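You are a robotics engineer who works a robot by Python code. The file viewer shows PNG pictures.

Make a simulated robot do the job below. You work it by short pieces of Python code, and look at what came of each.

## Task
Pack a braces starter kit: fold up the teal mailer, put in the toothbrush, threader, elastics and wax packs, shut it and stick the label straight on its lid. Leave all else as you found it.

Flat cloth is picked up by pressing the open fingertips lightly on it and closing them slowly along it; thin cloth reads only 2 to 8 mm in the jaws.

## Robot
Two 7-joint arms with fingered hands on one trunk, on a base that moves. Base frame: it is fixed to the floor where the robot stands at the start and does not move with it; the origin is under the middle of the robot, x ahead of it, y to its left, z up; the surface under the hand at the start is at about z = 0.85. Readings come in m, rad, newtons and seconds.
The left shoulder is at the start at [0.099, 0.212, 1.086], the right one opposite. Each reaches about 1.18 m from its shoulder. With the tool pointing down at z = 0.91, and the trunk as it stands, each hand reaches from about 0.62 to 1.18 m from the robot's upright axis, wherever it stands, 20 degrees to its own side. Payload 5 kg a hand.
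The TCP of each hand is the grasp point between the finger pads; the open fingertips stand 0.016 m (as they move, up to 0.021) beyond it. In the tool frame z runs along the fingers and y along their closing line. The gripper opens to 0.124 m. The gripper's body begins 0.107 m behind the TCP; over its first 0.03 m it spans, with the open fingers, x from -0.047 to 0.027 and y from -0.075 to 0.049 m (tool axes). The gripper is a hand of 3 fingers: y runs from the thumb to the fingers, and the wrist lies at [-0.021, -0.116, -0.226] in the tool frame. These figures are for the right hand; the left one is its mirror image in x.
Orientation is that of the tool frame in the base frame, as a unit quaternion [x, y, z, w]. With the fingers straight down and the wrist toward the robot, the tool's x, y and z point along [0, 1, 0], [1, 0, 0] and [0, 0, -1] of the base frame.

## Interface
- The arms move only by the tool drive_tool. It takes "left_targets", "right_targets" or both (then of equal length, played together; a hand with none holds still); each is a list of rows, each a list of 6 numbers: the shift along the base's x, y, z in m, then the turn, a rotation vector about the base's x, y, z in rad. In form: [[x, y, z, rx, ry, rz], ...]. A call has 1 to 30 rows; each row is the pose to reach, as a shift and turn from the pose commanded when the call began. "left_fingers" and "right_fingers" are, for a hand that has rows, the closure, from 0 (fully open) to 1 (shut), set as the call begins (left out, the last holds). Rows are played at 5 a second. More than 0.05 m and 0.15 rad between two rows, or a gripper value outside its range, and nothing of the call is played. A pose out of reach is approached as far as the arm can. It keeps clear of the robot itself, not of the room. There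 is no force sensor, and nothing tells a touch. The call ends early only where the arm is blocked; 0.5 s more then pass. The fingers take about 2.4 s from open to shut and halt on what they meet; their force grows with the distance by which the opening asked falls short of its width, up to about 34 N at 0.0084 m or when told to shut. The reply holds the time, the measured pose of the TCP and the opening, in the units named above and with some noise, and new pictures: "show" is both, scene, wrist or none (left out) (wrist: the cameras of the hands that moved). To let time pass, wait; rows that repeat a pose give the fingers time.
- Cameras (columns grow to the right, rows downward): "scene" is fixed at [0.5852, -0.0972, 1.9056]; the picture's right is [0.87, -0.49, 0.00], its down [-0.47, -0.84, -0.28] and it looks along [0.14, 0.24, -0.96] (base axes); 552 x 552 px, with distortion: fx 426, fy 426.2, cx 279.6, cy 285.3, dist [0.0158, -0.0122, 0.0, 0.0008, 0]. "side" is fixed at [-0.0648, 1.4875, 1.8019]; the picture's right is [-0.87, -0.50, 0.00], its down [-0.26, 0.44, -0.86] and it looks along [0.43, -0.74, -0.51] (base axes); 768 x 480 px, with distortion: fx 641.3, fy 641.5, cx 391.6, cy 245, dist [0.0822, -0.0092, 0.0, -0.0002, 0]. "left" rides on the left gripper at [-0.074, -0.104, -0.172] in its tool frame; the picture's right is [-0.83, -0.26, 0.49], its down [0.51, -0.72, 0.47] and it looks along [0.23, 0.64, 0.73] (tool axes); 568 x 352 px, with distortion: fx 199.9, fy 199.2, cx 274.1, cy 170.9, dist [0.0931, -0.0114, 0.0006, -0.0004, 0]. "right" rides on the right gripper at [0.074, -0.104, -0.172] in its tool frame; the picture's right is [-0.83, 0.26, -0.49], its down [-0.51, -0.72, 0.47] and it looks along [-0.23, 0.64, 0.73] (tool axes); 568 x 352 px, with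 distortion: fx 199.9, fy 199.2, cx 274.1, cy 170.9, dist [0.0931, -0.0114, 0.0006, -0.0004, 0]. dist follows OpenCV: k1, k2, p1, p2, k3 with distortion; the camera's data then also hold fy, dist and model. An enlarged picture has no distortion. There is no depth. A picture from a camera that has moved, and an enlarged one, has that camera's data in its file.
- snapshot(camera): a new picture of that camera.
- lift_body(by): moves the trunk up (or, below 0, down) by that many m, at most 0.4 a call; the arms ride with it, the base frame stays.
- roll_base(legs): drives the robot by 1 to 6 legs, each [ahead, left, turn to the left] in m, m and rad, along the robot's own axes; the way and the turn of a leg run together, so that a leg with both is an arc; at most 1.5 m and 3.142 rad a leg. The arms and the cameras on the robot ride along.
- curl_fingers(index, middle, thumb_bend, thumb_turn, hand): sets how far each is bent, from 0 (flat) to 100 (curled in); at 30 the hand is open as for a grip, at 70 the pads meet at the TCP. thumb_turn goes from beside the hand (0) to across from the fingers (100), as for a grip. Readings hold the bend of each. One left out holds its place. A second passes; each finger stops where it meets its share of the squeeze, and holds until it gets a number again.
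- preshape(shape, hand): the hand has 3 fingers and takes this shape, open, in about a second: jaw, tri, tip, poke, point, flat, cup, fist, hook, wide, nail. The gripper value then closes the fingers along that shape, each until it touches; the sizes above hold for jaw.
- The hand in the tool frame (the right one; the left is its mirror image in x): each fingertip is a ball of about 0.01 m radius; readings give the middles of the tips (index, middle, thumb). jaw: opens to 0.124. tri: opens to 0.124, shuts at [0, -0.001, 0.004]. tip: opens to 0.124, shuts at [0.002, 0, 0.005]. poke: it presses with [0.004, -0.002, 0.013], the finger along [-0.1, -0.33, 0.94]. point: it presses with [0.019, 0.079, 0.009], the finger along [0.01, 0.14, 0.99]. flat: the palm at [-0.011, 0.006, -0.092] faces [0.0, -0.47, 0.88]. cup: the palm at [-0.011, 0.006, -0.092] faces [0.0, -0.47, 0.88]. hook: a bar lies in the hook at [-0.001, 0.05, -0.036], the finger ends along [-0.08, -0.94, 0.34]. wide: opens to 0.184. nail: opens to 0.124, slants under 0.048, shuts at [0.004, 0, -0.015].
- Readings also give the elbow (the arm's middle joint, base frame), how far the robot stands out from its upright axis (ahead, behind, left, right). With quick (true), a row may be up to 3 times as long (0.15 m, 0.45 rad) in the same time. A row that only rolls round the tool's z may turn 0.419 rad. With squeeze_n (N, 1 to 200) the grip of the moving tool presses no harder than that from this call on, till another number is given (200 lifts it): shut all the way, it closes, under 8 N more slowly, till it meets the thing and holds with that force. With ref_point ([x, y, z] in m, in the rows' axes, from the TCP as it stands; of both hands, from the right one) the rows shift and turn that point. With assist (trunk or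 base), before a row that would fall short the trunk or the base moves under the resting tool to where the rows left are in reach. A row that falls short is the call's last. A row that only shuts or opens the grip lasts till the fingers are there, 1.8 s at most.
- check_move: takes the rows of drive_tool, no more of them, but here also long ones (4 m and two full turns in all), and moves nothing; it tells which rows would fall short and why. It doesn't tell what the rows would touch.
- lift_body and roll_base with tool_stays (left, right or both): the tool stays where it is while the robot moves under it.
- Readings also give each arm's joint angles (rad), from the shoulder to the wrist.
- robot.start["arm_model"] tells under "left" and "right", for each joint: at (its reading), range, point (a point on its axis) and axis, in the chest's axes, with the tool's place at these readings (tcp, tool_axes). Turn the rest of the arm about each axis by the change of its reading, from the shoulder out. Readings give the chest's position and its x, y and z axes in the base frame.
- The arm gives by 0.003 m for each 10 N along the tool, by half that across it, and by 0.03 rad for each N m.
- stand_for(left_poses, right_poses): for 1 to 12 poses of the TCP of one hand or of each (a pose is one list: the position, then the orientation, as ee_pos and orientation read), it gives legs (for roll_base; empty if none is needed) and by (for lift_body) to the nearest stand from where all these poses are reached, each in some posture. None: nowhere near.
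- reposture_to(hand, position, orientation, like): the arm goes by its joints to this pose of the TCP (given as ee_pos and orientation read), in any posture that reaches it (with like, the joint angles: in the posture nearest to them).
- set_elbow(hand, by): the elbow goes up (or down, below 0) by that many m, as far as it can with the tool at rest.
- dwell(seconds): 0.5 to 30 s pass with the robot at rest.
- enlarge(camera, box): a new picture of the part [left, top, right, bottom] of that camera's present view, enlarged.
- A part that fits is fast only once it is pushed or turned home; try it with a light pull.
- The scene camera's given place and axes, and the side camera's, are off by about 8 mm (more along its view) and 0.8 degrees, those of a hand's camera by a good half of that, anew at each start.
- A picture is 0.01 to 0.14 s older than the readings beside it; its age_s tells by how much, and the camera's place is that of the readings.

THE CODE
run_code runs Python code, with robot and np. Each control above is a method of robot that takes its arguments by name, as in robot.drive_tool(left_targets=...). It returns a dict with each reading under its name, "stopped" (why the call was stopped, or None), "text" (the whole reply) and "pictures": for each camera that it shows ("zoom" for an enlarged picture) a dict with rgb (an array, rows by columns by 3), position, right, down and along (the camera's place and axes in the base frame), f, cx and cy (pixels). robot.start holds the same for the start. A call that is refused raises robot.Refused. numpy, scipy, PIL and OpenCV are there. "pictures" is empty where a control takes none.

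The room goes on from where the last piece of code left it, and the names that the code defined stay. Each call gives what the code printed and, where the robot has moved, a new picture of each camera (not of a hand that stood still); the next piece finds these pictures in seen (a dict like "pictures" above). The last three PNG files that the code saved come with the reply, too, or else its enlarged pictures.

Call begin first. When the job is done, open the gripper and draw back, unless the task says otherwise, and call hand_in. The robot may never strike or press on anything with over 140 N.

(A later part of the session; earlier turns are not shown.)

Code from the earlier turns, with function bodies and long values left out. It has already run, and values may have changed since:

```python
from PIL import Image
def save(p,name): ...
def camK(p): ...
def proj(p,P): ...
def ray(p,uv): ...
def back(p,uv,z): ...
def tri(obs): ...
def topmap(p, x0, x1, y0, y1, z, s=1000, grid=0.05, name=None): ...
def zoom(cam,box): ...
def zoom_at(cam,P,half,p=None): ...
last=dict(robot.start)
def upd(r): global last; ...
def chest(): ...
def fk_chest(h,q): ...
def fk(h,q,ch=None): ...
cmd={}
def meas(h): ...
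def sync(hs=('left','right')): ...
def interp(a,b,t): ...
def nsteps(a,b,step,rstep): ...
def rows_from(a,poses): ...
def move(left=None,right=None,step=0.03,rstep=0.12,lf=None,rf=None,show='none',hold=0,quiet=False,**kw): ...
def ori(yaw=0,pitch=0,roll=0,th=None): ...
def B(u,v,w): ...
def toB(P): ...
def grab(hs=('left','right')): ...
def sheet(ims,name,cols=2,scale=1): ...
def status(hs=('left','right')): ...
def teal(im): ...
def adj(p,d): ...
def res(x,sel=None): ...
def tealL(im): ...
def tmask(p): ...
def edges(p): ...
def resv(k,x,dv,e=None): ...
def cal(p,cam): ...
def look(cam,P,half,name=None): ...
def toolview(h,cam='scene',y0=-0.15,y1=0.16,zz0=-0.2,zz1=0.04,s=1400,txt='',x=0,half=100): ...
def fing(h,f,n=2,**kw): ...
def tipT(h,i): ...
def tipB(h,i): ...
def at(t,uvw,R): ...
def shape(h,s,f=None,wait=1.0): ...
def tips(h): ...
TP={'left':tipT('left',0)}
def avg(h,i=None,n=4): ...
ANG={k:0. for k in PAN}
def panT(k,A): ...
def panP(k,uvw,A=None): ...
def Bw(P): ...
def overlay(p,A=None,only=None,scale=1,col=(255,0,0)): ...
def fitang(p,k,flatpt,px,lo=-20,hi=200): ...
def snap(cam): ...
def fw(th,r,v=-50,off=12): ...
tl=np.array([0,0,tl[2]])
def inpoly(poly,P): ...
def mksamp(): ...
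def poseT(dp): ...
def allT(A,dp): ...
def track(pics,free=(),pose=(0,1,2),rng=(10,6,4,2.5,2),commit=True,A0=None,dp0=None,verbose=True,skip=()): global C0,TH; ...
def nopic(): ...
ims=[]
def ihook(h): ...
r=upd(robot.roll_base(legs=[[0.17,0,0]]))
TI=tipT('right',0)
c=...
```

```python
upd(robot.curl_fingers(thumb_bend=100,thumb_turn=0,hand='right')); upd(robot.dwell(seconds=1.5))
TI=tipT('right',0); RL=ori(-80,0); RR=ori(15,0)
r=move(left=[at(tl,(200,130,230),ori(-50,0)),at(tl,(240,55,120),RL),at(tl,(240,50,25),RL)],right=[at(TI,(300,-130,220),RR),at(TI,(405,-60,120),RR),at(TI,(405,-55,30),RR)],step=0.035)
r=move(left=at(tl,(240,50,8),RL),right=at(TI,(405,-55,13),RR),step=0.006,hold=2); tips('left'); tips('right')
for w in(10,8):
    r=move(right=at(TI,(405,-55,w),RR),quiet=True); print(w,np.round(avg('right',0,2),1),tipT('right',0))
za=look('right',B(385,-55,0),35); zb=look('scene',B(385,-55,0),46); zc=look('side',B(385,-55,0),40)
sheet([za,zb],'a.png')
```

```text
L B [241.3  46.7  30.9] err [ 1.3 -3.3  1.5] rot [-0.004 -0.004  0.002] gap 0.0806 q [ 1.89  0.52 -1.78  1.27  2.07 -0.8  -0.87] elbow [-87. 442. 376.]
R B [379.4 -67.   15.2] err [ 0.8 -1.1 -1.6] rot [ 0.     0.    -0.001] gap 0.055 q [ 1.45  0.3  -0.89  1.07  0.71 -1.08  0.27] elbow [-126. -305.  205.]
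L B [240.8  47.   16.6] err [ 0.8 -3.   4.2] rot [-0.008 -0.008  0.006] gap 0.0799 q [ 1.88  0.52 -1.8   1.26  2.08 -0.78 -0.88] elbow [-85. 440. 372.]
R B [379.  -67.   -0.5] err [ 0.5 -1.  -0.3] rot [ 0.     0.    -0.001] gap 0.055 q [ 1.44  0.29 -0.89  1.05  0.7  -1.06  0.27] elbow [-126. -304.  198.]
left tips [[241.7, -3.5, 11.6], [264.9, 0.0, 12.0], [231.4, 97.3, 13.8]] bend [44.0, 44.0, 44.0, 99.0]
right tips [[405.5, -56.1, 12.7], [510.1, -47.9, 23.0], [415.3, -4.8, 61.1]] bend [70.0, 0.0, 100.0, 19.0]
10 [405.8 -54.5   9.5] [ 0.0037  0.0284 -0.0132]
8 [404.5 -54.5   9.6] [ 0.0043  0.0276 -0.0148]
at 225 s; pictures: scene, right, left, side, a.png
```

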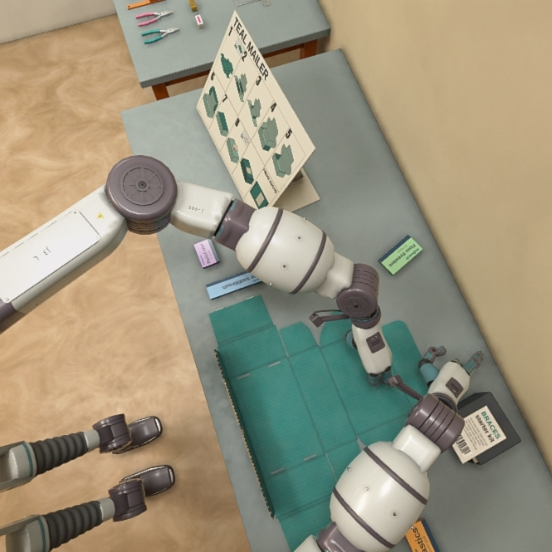

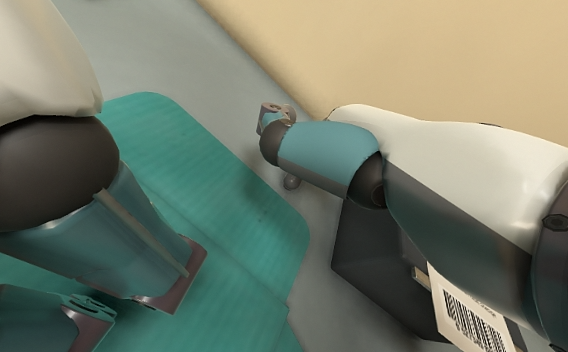

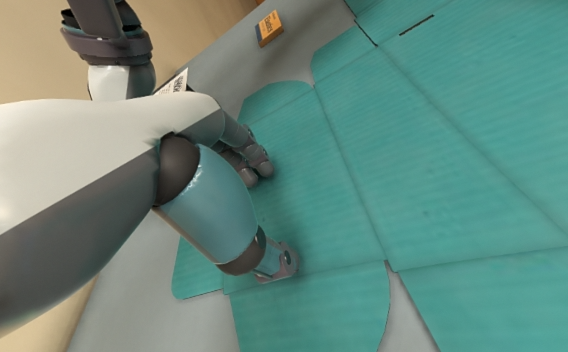

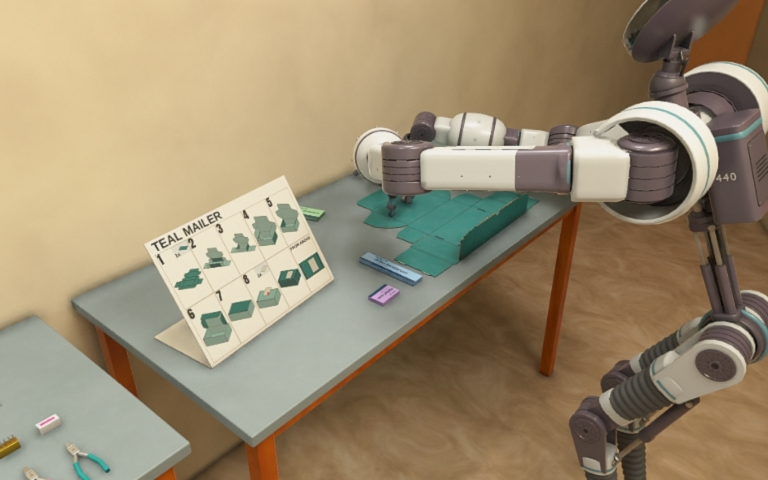

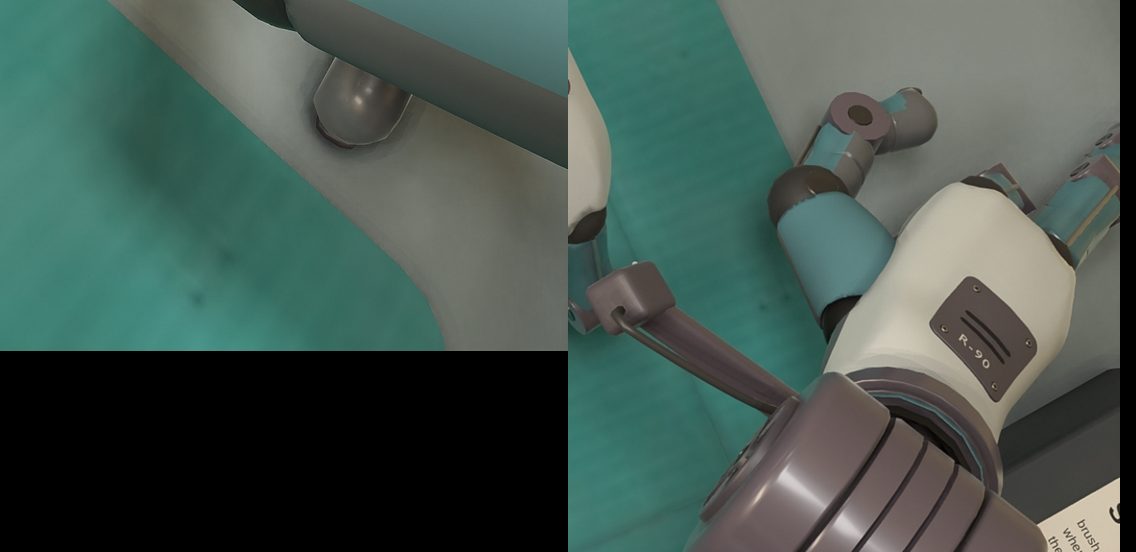

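```python
ims=[]
for u,w in[(392,8),(386,8),(382,8),(382,14),(381,22)]:
    r=move(right=at(TI,(u,-55,w),RR),step=0.003,quiet=True,hold=1); print(u,w,np.round(tipB('right',0),1),tipT('right',0))
    ims.append(look('right',B(385,-55,w-8),30))
track([look('scene',B(80,0,0),150)],['tuck'],commit=False)
sheet(ims,'a.png',cols=3,scale=0.7)
```

```text
392 8 [390.7 -53.2   9.6] [ 0.0043  0.0285 -0.0146]
386 8 [390.5 -55.3   8.5] [ 0.0026  0.0319 -0.0139]
382 8 [388.3 -55.5  10.4] [ 0.003   0.0323 -0.0144]
382 14 [385.9 -55.6  12.5] [ 0.0032  0.0326 -0.0131]
381 22 [385.4 -56.5  19.6] [ 0.0032  0.0326 -0.0131]
dp [-2.9  3.4 -0.9  0.   0.   0. ] {'tuck': (11.4, 1.3)} n 338 med 0.27
at 230 s; pictures: scene, right, side, a.png
```

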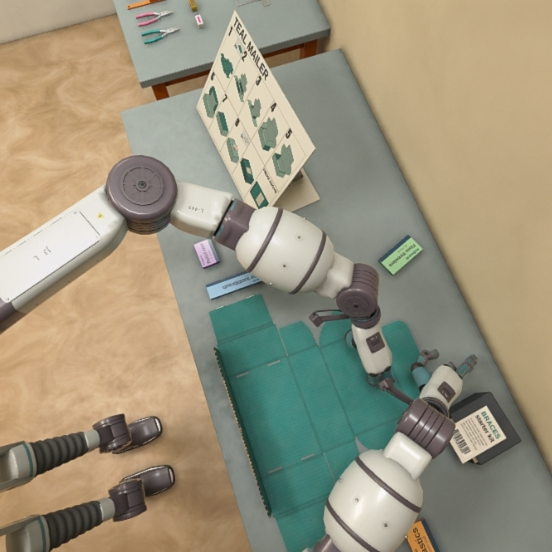

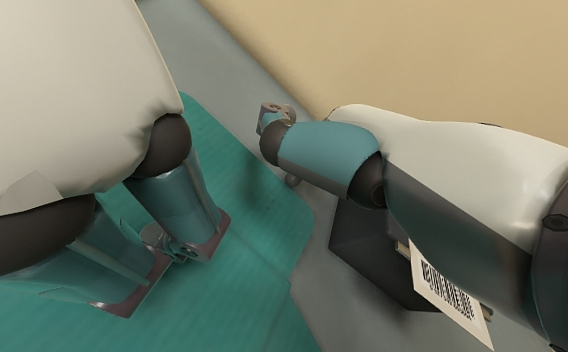

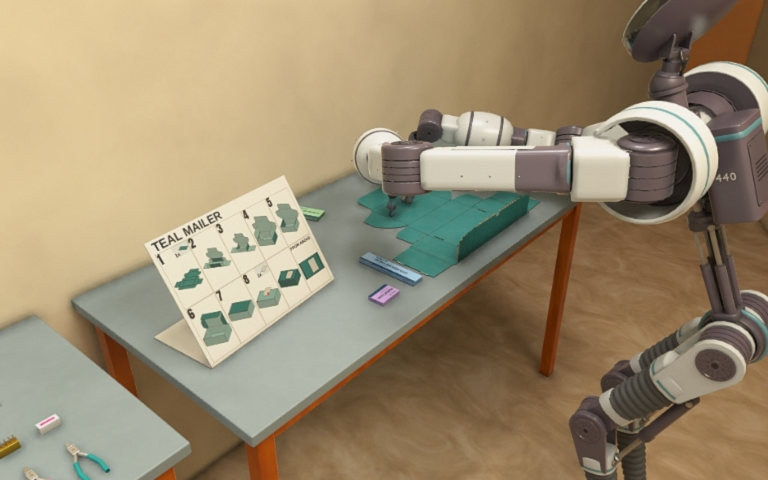

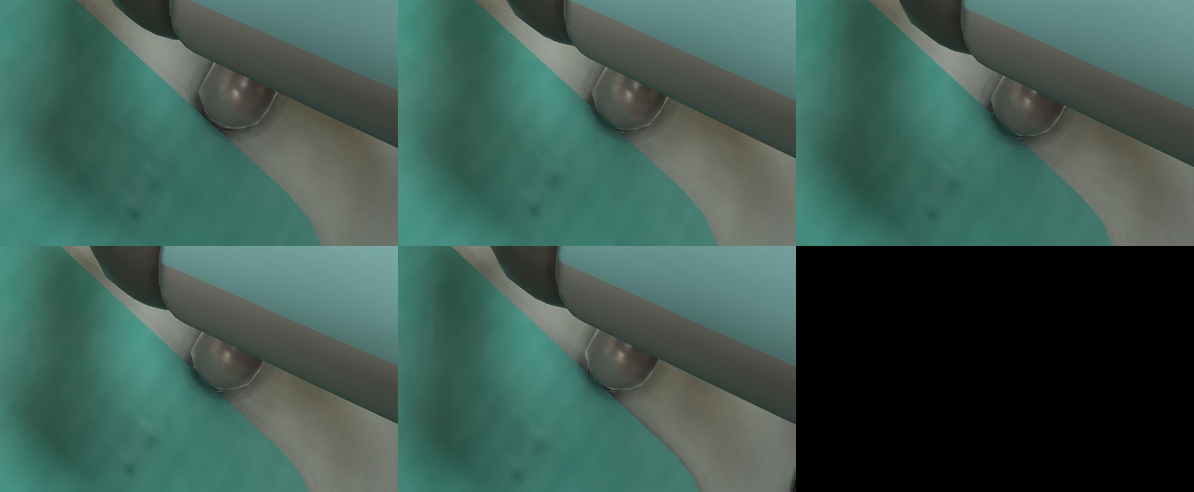

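```python
track([look('scene',B(80,0,0),150)],['tuck'])
tips('right'); print(toB(cmd['right'][0]+cmd['right'][1].apply(TI)))
r=move(left=(cmd['left'][0]+[0,0,-0.002],cmd['left'][1]),quiet=True)
def tk(th,r,off,v):
    t=np.radians(th); return (308.6+r*np.cos(t)+off*np.sin(t),v,1.5+r*np.sin(t)-off*np.cos(t))
def nailp(th,v=-53,pre=4):
    e=np.array(tk(th,76-pre,1.0,v)); return e+[5,0,9]
ims=[]
for ths in[(14,20,26),(32,38),(44,50)]:
    r=move(right=[at(TI,nailp(t),RR) for t in ths],step=0.004,quiet=True,hold=1); print(ths[-1],np.round(tipB('right',0),1),tipT('right',0))
    ims.append(snap('right'))
    track([ims[-1],look('scene',B(280,0,0),80)],['tuck'],pose=(),commit=False,A0=dict(ANG,tuck=ths[-1]))
sheet(ims,'a.png',cols=2)
```

```text
dp [-2.9  3.4 -0.9  0.   0.   0. ] {'tuck': (11.2, 1.3)} n 335 med 0.28
right tips [[389.1, -53.7, 19.6], [489.4, -45.0, 29.9], [394.3, -4.1, 68.1]] bend [64.0, 0.0, 100.0, 19.0]
[384.751  -52.2275  22.    ]
26 [378.6 -51.5  42. ] [ 0.004   0.0282 -0.0138]
dp [0. 0. 0. 0. 0. 0.] {'tuck': (33.8, 0.6)} n 100 med 0.6
38 [369.5 -53.5  54.9] [ 0.004   0.0282 -0.0138]
dp [0. 0. 0. 0. 0. 0.] {'tuck': (33.8, 0.6)} n 106 med 0.51
50 [360.6 -53.2  65.2] [ 0.004   0.0282 -0.0138]
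dp [0. 0. 0. 0. 0. 0.] {'tuck': (33.9, 0.6)} n 109 med 0.7
at 235 s; pictures: scene, right, side, a.png
```

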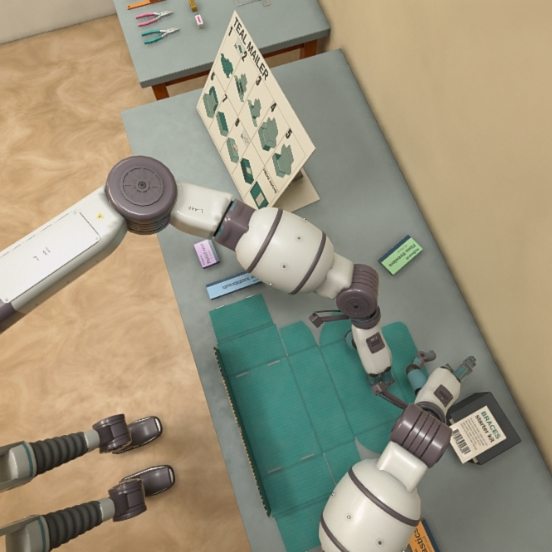

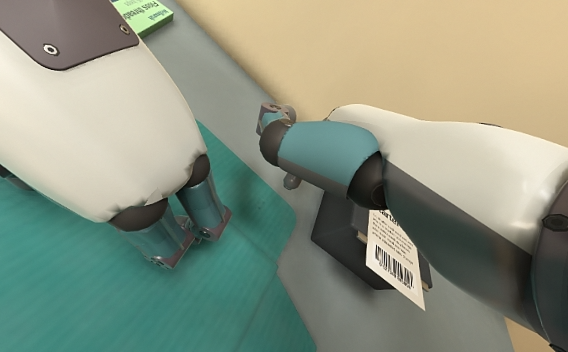

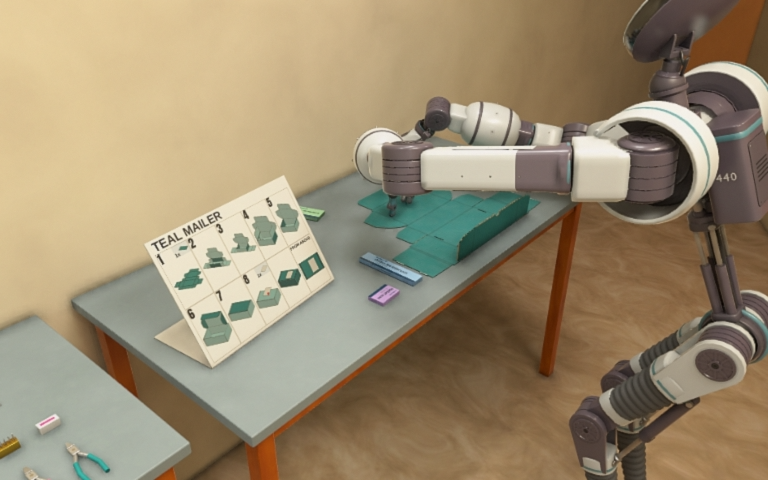

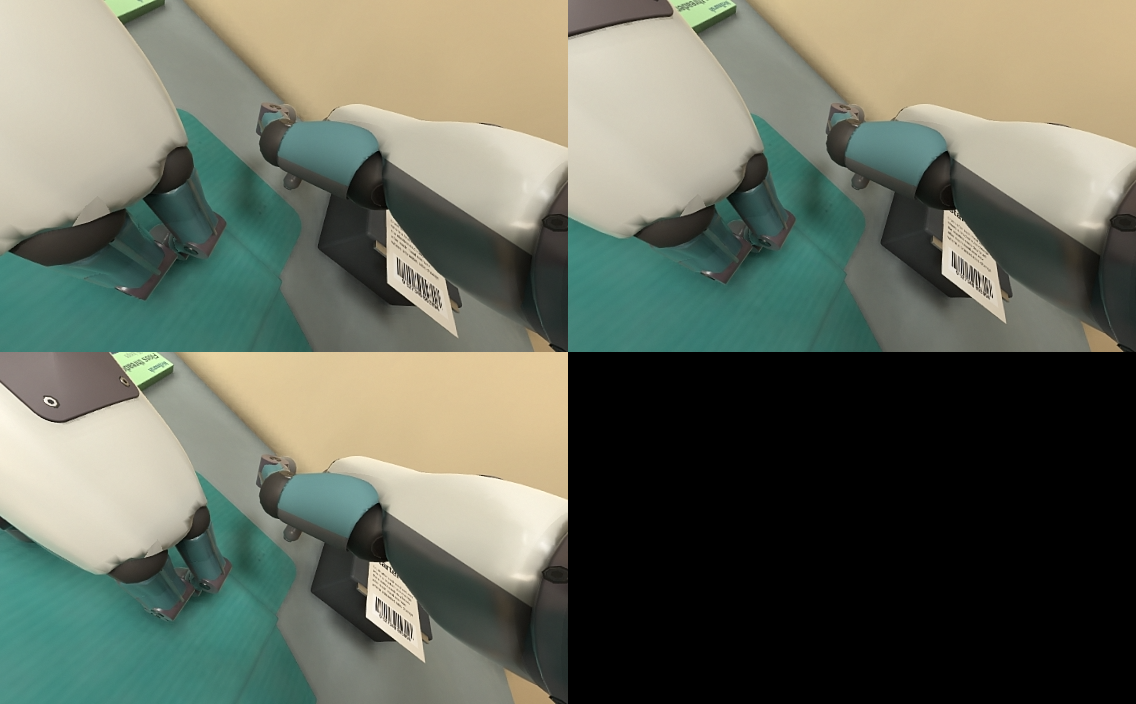

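```python
r=move(right=[at(TI,(410,-60,70),RR),at(TI,(420,-60,30),RR)],step=0.02,quiet=True,hold=1)
zr=look('right',B(350,-70,0),60); zs=look('scene',B(280,0,0),80); zd=look('side',B(340,60,0),35); pl=snap('left')
track([zr,zs,pl,look('scene',B(80,0,0),150)],['tuck','lid'],commit=False,A0=dict(ANG,tuck=2))
sheet([overlay(zr,dict(ANG,tuck=0),['tuck','lid']),overlay(zd,dict(ANG,tuck=0),['tuck','lid'])],'a.png')
```

```text
dp [-0.3  0.7 -0.2  0.   0.   0. ] {'tuck': (2.8, 0.4), 'lid': (0.1, 0.1)} n 740 med 0.31
at 237 s; pictures: scene, right, side, a.png
```

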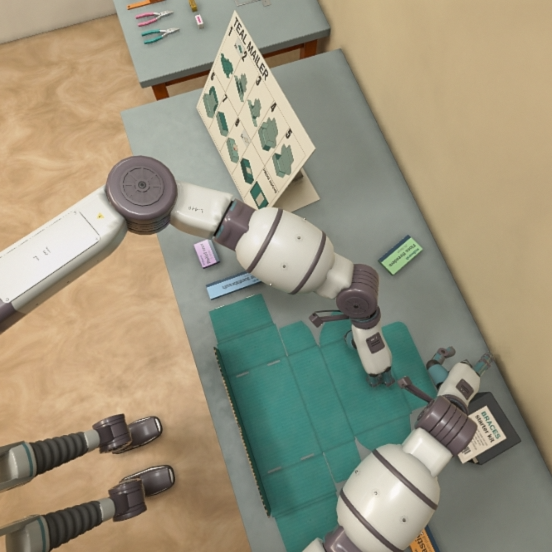

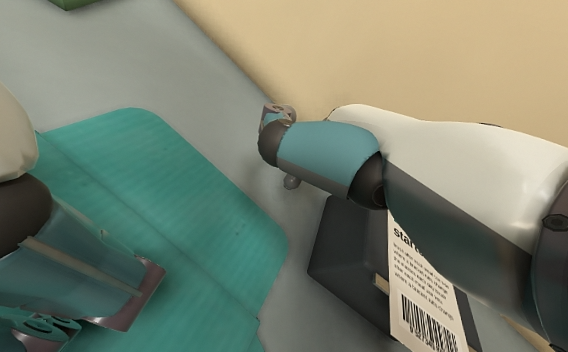

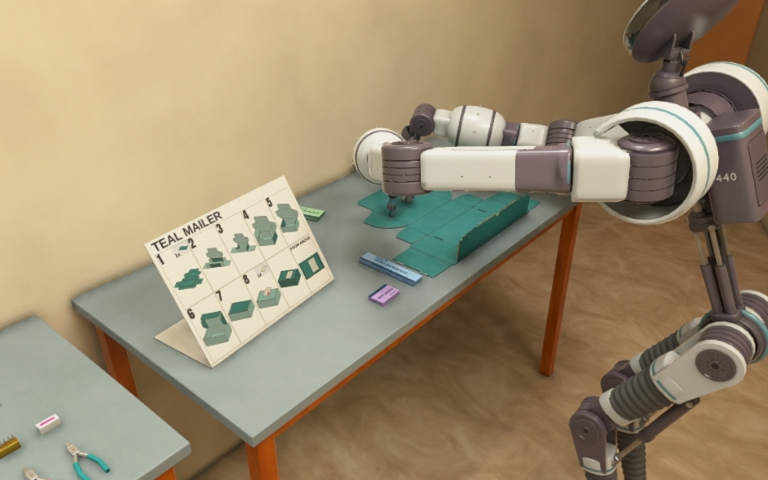

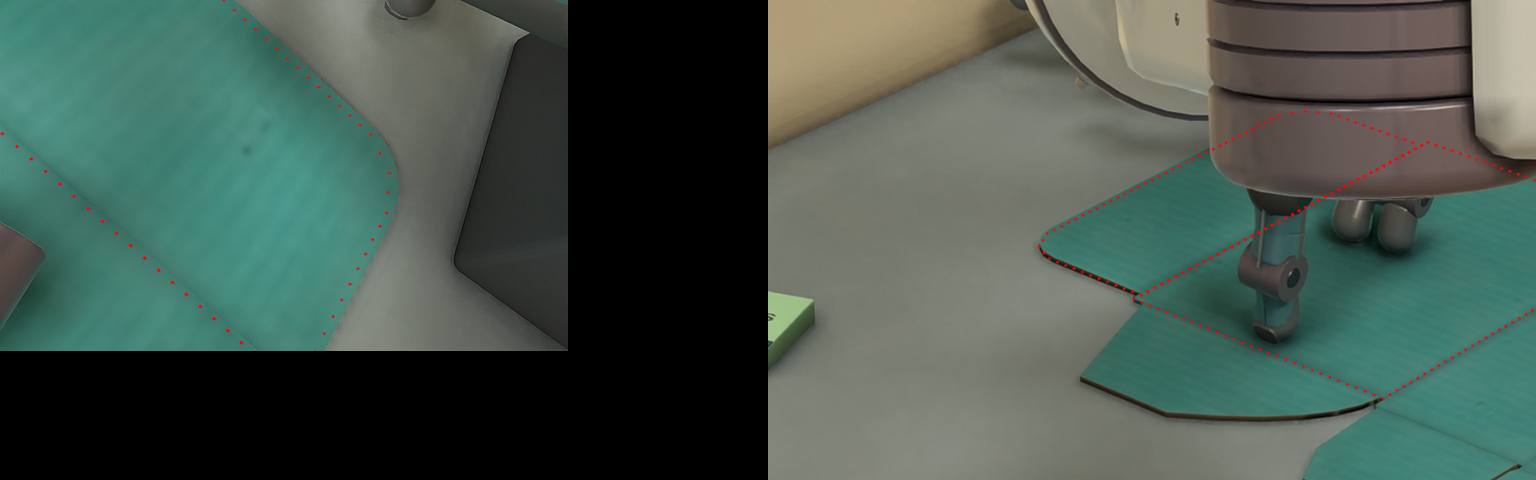

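```python
ANG['tuck']=0; RL=ori(-80,0); RR=ori(0,0)
r=move(left=[(cmd['left'][0]+[0,0,0.02],cmd['left'][1]),at(tl,(120,25,28),RL),at(tl,(120,25,6),RL)],step=0.015,hold=1); tips('left')
r=move(right=[at(TI,(405,-10,30),RR),at(TI,(402,-10,8),RR)],step=0.015,hold=1)
track([look('scene',B(80,0,0),150),snap('right')],[])
def edgep(al,be,v,pre=4):
    E=panP('tuck',[384.5,v,0.5],dict(ANG,lid=al,tuck=be,back=0)); c=E-np.array([161.3,v,1.5]); c/=np.linalg.norm(c)
    return E-pre*c+[5,0,8.5]
r=move(right=[at(TI,(392,-10,8),RR),at(TI,(384,-10,8),RR)],step=0.003,quiet=True,hold=1); print(np.round(tipB('right',0),1),tipT('right',0))
ims=[]
for seg in[[(2,1),(5,4)],[(8,8),(11,14)],[(13,22),(15,32)],[(16,42),(16,52)]]:
    r=move(right=[at(TI,edgep(a,b,-10,5),RR) for a,b in seg],step=0.004,quiet=True,hold=1); print(seg[-1],np.round(tipB('right',0),1),tipT('right',0))
    ims.append(snap('right'))
    A,dp=track([ims[-1],look('side',B(300,60,30),45),look('scene',B(200,0,0),120)],['tuck','lid'],commit=False,A0=dict(ANG,lid=seg[-1][0],tuck=seg[-1][1]))
    if tipT('right',0)[1]<0.0292: print('no load'); break
sheet(ims,'a.png',cols=2)
```

```text
L B [120.   21.5  17.4] err [-0.  -3.5  7. ] rot [-0.002 -0.002  0.002] gap 0.0798 q [ 1.98  0.62 -1.94  1.66  1.88 -0.6  -0.56] elbow [-111.  479.  406.]
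left tips [[120.9, -30.1, 12.4], [143.9, -25.1, 13.5], [111.1, 71.9, 13.2]] bend [44.0, 44.0, 44.0, 99.0]
R B [372.8 -14.2  -6.7] err [-0.8 -0.5 -1.5] rot [ 0.003 -0.003  0.002] gap 0.0545 q [ 1.42  0.21 -0.92  1.08  0.45 -1.17  0.67] elbow [-118. -267.  188.]
dp [-0.2  0.8 -0.2  0.   0.   0. ] {} n 351 med 0.39
[389.4 -11.5  10.9] [ 0.0024  0.0328 -0.0142]
(5, 4) [389.2  -9.6  31.7] [ 0.0043  0.0335 -0.0129]
dp [-0.3  0.3 -0.3  0.   0.   0. ] {'tuck': (3.0, 0.3), 'lid': (5.1, 0.1)} n 439 med 0.32
(11, 14) [381.5 -12.5  66.8] [ 0.0028  0.0342 -0.0122]
dp [-0.7  0.5 -0.4  0.   0.   0. ] {'tuck': (5.8, 0.5), 'lid': (13.2, 0.1)} n 442 med 0.39
(15, 32) [367.  -12.4 102.1] [ 0.0032  0.037  -0.0132]
dp [-1.1  0.9 -0.6  0.   0.   0. ] {'tuck': (10.6, 0.6), 'lid': (20.5, 0.1)} n 435 med 0.51
(16, 52) [332.2 -10.9 117.7] [ 0.004   0.0289 -0.013 ]
dp [-2.7  1.8 -0.9  0.   0.   0. ] {'tuck': (61.0, 0.3), 'lid': (1.0, 0.1)} n 373 med 0.38
no load
at 253 s; pictures: scene, right, left, side, a.png
```

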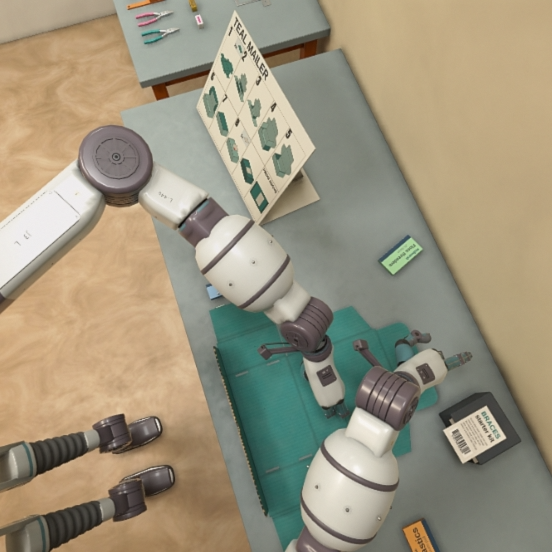

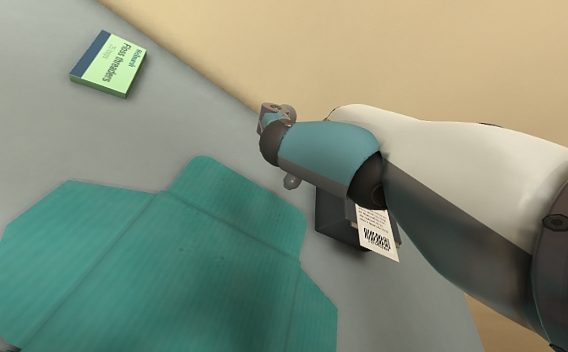

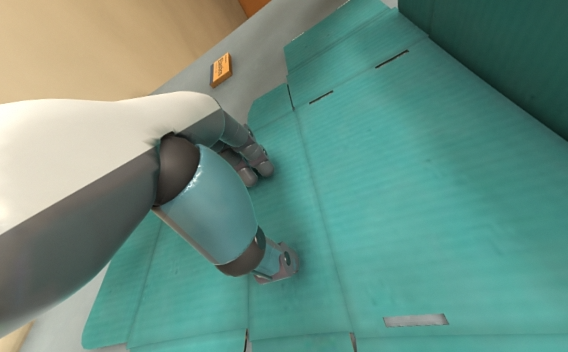

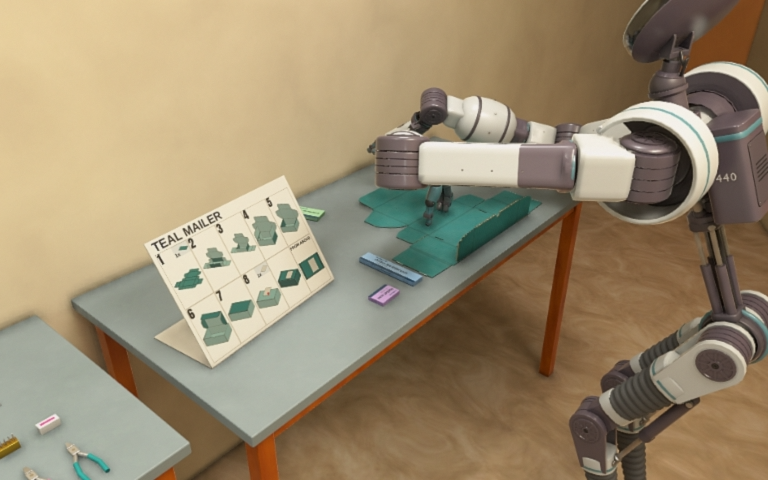

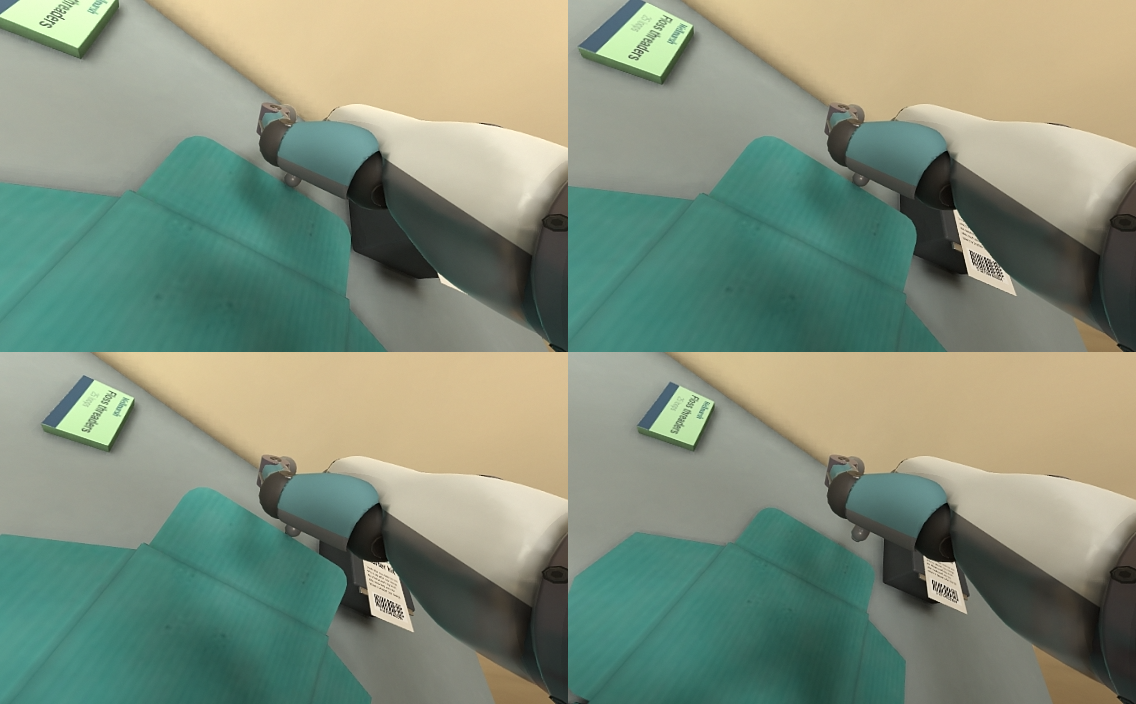

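```python
zd=look('side',B(320,60,20),35); zr=snap('right'); zs=look('scene',B(200,0,0),120); pl=snap('left')
for t in(5,20,40,60): track([zd,zr,zs,pl],['tuck','lid'],commit=False,A0=dict(ANG,lid=1,tuck=t))
sheet([zd,look('left',B(340,60,20),50)],'a.png')
```

```text
dp [-1.6  1.  -0.7  0.   0.   0. ] {'tuck': (5.7, 0.3), 'lid': (0.7, 0.1)} n 557 med 0.31
dp [-1.6  1.  -0.7  0.   0.   0. ] {'tuck': (5.7, 0.3), 'lid': (0.7, 0.1)} n 557 med 0.3
dp [-1.6  1.  -0.7  0.   0.   0. ] {'tuck': (5.7, 0.3), 'lid': (0.7, 0.1)} n 557 med 0.3
dp [-2.3  1.5 -0.8  0.   0.   0. ] {'tuck': (61.4, 0.3), 'lid': (0.9, 0.1)} n 421 med 0.39
at 253 s; pictures: a.png
```

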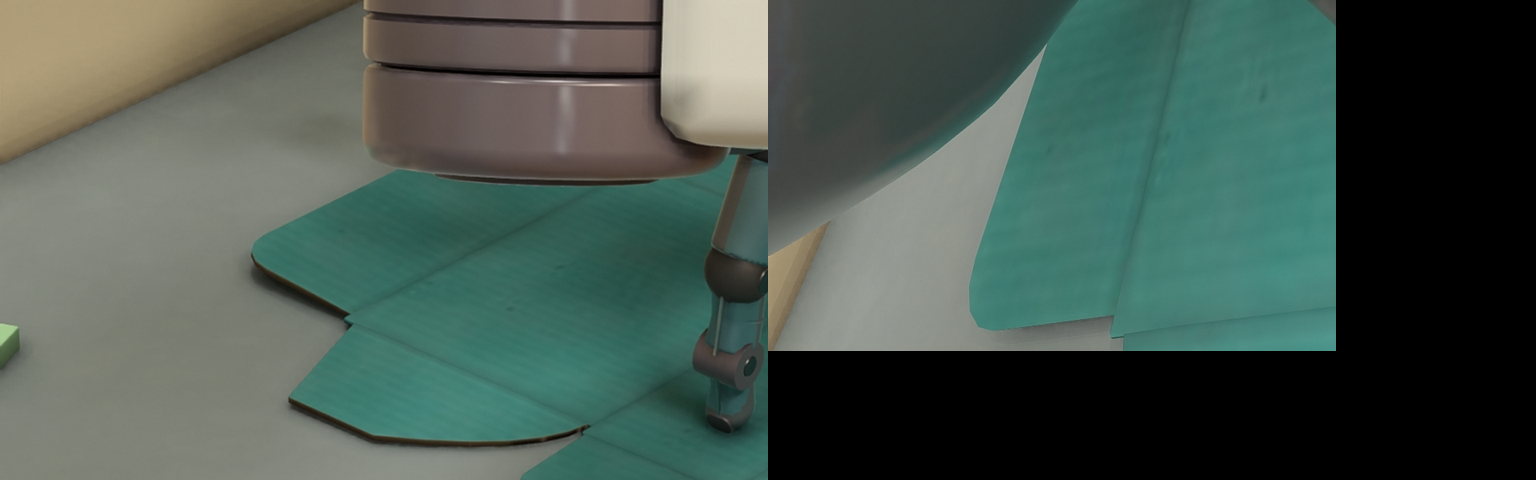

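```python
track([zd,zr,zs,pl],['tuck','lid'],A0=dict(ANG,lid=1,tuck=6))
RL=ori(-80,0); RR=ori(20,0)
r=move(right=[at(TI,(400,-55,120),RR),at(TI,(410,-50,30),RR)],step=0.03,quiet=True)
r=move(left=[(cmd['left'][0]+[0,0,0.025],cmd['left'][1]),at(tl,(245,56,30),RL),at(tl,(245,56,6),RL)],step=0.015,hold=1); tips('left')
r=move(right=at(TI,(402,-50,8.5),RR),step=0.01,quiet=True,hold=1)
track([look('scene',B(200,0,0),120),snap('right'),look('side',B(320,60,20),35)],['tuck'],A0=dict(ANG,lid=0))
def edge2(th,v=-50,pre=5):
    e=np.array(tk(th,76-pre,1.0,v)); return e+[9.5,0,-0.5]
r=move(right=[at(TI,(389,-50,8.5),RR)],step=0.003,quiet=True,hold=1); print(np.round(tipB('right',0),1),tipT('right',0))
ims=[]
for ths in[(10,15,21),(28,35),(43,51),(60,70)]:
    r=move(right=[at(TI,edge2(t),RR) for t in ths],step=0.004,quiet=True,hold=1); print(ths[-1],np.round(tipB('right',0),1),tipT('right',0))
    ims.append(snap('right'))
    track([ims[-1],look('scene',B(200,0,0),120),look('side',B(320,60,20),35)],['tuck'],commit=False,A0=dict(ANG,tuck=ths[-1]))
    if tipT('right',0)[1]<0.0295: print('no load'); break
sheet(ims,'a.png',cols=2)
```

```text
dp [-1.6  1.  -0.7  0.   0.   0. ] {'tuck': (5.7, 0.3), 'lid': (0.7, 0.1)} n 557 med 0.31
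L B [245.3  52.9  17.4] err [ 0.3 -3.1  7. ] rot [-0.012 -0.006 -0.002] gap 0.0803 q [ 1.87  0.52 -1.77  1.24  2.09 -0.82 -0.95] elbow [-96. 431. 365.]
left tips [[245.1, 2.4, 13.6], [269.5, 6.3, 13.4], [236.4, 103.9, 12.6]] bend [44.0, 44.0, 44.0, 99.0]
dp [-1.5  1.  -0.2  0.   0.   0. ] {'tuck': (7.9, 0.2)} n 418 med 0.29
[392.1 -51.2  10. ] [ 0.0028  0.0308 -0.0142]
21 [390.5 -50.6  24.1] [ 0.0031  0.0339 -0.0133]
dp [-0.6  0.5 -0.3  0.   0.   0. ] {'tuck': (17.2, 0.3)} n 443 med 0.37
35 [381.6 -51.   40.5] [ 0.0028  0.0322 -0.0138]
dp [-0.8  0.9 -0.3  0.   0.   0. ] {'tuck': (25.2, 0.4)} n 473 med 0.45
51 [373.5 -50.8  55.6] [ 0.0023  0.0354 -0.013 ]
dp [-1.4  1.3 -0.5  0.   0.   0. ] {'tuck': (35.5, 0.5)} n 464 med 0.54
70 [352.5 -51.4  72.9] [ 0.0023  0.0354 -0.013 ]
dp [-3.2  3.6 -1.   0.   0.   0. ] {'tuck': (55.1, 0.3)} n 449 med 0.41
at 268 s; pictures: scene, right, left, side, a.png
```

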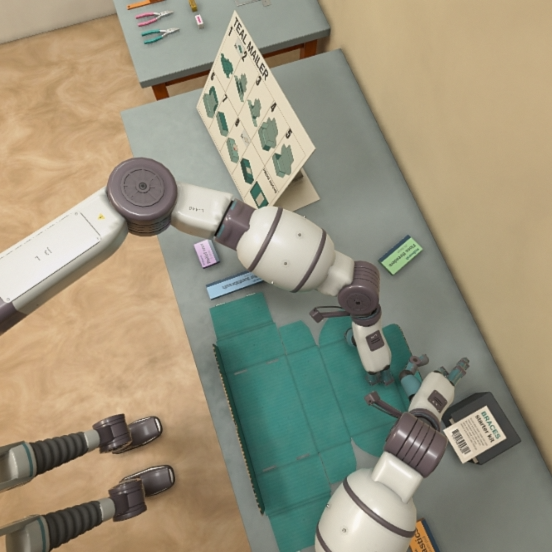

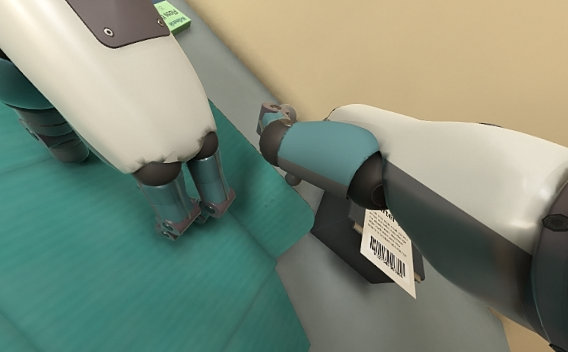

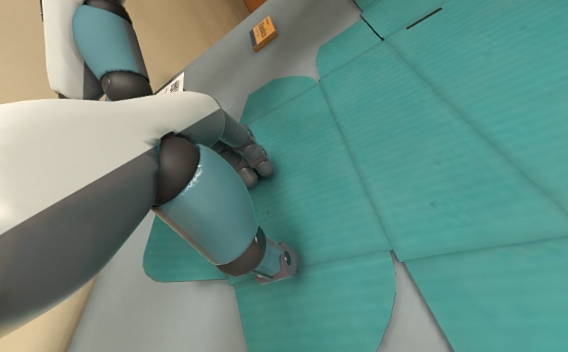

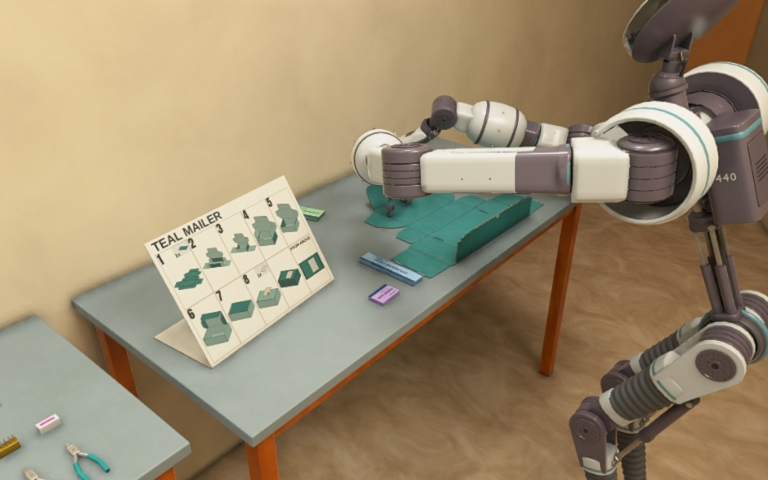

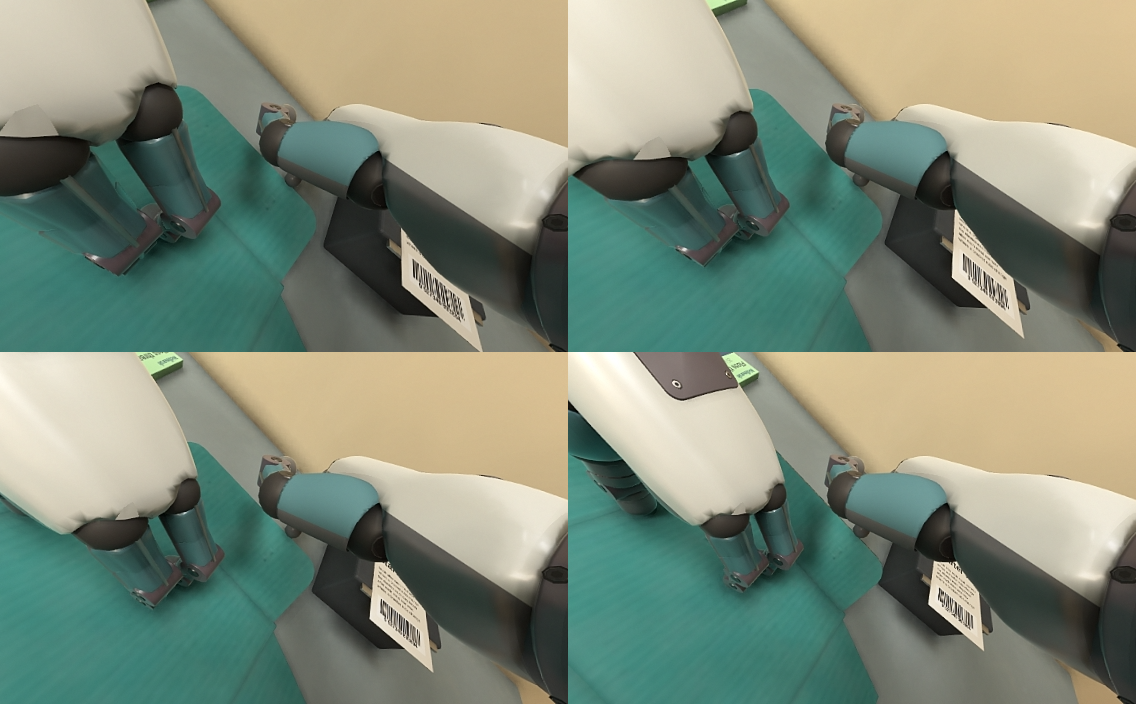

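```python
r=move(right=[at(TI,edge2(t,pre=0),RR) for t in(60,50,40)]+[at(TI,(400,-50,35),RR)],step=0.008,quiet=True,hold=1)
def views3(P,hs=120,hd=40,cams=('right',)):
    return [look('scene',P,hs),look('side',P,hd)]+[snap(c) for c in cams]
track(views3(B(250,0,20)),['tuck'],A0=dict(ANG,tuck=28))
t0=ANG['tuck']
r=move(right=[at(TI,(400,-50,max(10,tk(t0,66,14,0)[2])),RR),at(TI,tk(t0,66,14,-50),RR)],step=0.008,quiet=True)
r=move(right=[at(TI,tk(t,rr,11,-50),RR) for t,rr in[(t0+5,65),(45,64),(60,63),(75,63),(90,63),(105,63)]],step=0.008,quiet=True,hold=1); print(np.round(tipB('right',0),1),tipT('right',0))
V=views3(B(250,0,20)); track(V,['tuck'],A0=dict(ANG,tuck=98))
r=move(right=[at(TI,tk(t,63,12,-50),RR) for t in(90,75,60,50)]+[at(TI,(385,-55,60),RR),at(TI,(385,-80,130),RR)],step=0.012,quiet=True,hold=1)
V2=views3(B(250,0,20)); track(V2,['tuck'],A0=dict(ANG,tuck=64))
sheet([V[2],overlay(V2[2],only=['tuck','lid'])],'a.png')
```

```text
dp [-2.6  3.7 -1.   0.   0.   0. ] {'tuck': (30.7, 0.4)} n 473 med 0.59
[307.8 -49.2  65.9] [ 0.0029  0.0322 -0.0134]
dp [-0.1  0.2 -0.1  0.   0.   0. ] {'tuck': (98.6, 0.2)} n 443 med 0.33
dp [ 0.3 -0.3  0.1  0.   0.   0. ] {'tuck': (60.6, 0.2)} n 554 med 0.34
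at 280 s; pictures: scene, right, side, a.png
```

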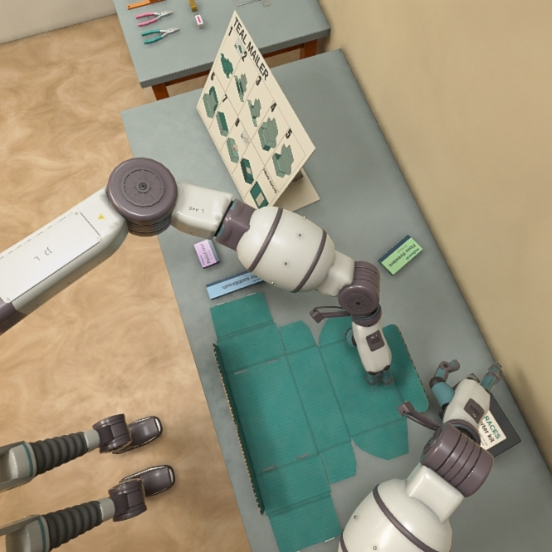

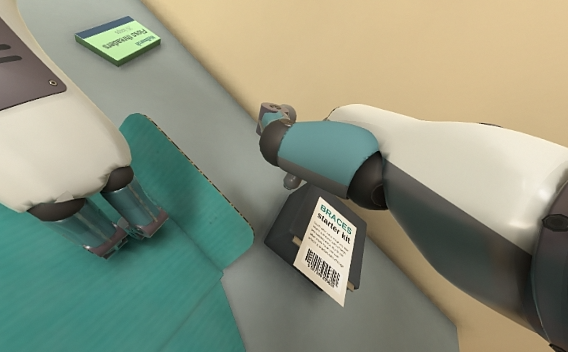

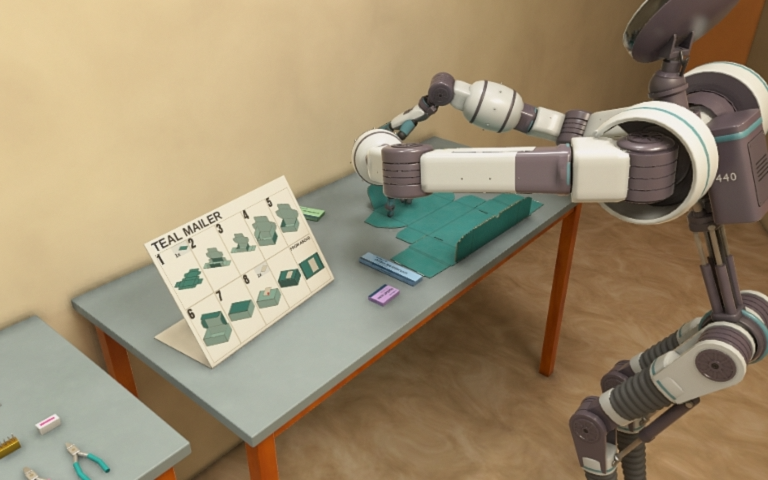

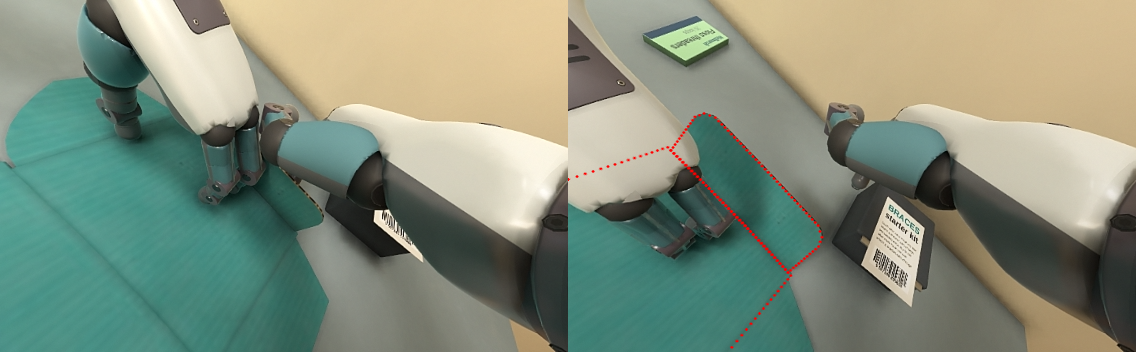

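```python
r=move(right=at(TI,(360,-90,160),RR),step=0.02,quiet=True)
shape('right','poke',wait=2.0); TP['right']=tipT('right',0); print(last['right_fingertips'])
RR=ori(45,15); RL=ori(-80,0)
r=move(left=[(cmd['left'][0]+[0,0,0.025],cmd['left'][1]),at(tl,(192,58,30),RL),at(tl,(192,58,6),RL)],step=0.015,hold=1); tips('left')
track(views3(B(250,0,20)),['tuck'])
r=move(right=[at(TP['right'],(372,-55,130),RR),at(TP['right'],(368,-55,52),RR)],step=0.025)
r=move(right=[at(TP['right'],tk(t,63,11,-55),RR) for t in(62,75,90,105,120,135,148,160)],step=0.008,hold=1); tips('right')
V=views3(B(250,0,20)); track(V,['tuck'],A0=dict(ANG,tuck=156))
r=move(right=[at(TP['right'],tk(t,63,12,-55),RR) for t in(145,130,115,100,88)]+[at(TP['right'],(335,-60,130),RR)],step=0.012,quiet=True,hold=1)
V2=views3(B(250,0,20)); track(V2,['tuck'],A0=dict(ANG,tuck=102))
sheet([V[2],overlay(V2[2],only=['tuck','lid'])],'a.png')
```

```text
[[0.0044, 0.0018, 0.0037], [-0.0133, -0.0043, -0.0552], [0.0081, -0.0041, -0.0503]]
L B [192.4  55.6  17.4] err [ 0.4 -2.4  7. ] rot [-0.    -0.002  0.001] gap 0.0804 q [ 1.92  0.6  -1.84  1.44  2.04 -0.74 -0.85] elbow [-117.  457.  382.]
left tips [[193.1, 5.1, 12.4], [215.7, 10.4, 13.6], [183.2, 107.2, 13.8]] bend [44.0, 45.0, 44.0, 99.0]
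dp [ 0.2  0.2 -0.   0.   0.   0. ] {'tuck': (60.7, 0.2)} n 606 med 0.35
R B [369.  -59.7  54.3] err [-0.2  0.3 -0.8] rot [-0.001  0.001 -0.001] gap 0.0 q [ 1.35  0.41 -0.75  1.2   1.12 -0.91 -0.37] elbow [-132. -377.  179.]
R B [257.1 -63.   49.1] err [ 2.7 -3.  12.6] rot [ 0.003 -0.014 -0.009] gap 0.0 q [ 1.18  0.57 -0.75  1.6   1.   -0.92 -0.12] elbow [-204. -450.  141.]
right tips [[259.1, -56.3, 45.5], [252.6, -85.7, 101.1], [238.7, -69.4, 96.4]] bend [68.0, 93.0, 100.0, 100.0]
dp [-5.3  6.7 -1.8  0.   0.   0. ] {'tuck': (150.3, 0.5)} n 410 med 0.43
dp [-3.4  4.4 -1.7  0.   0.   0. ] {'tuck': (98.8, 0.1)} n 529 med 0.42
at 298 s; pictures: scene, right, left, side, a.png
```

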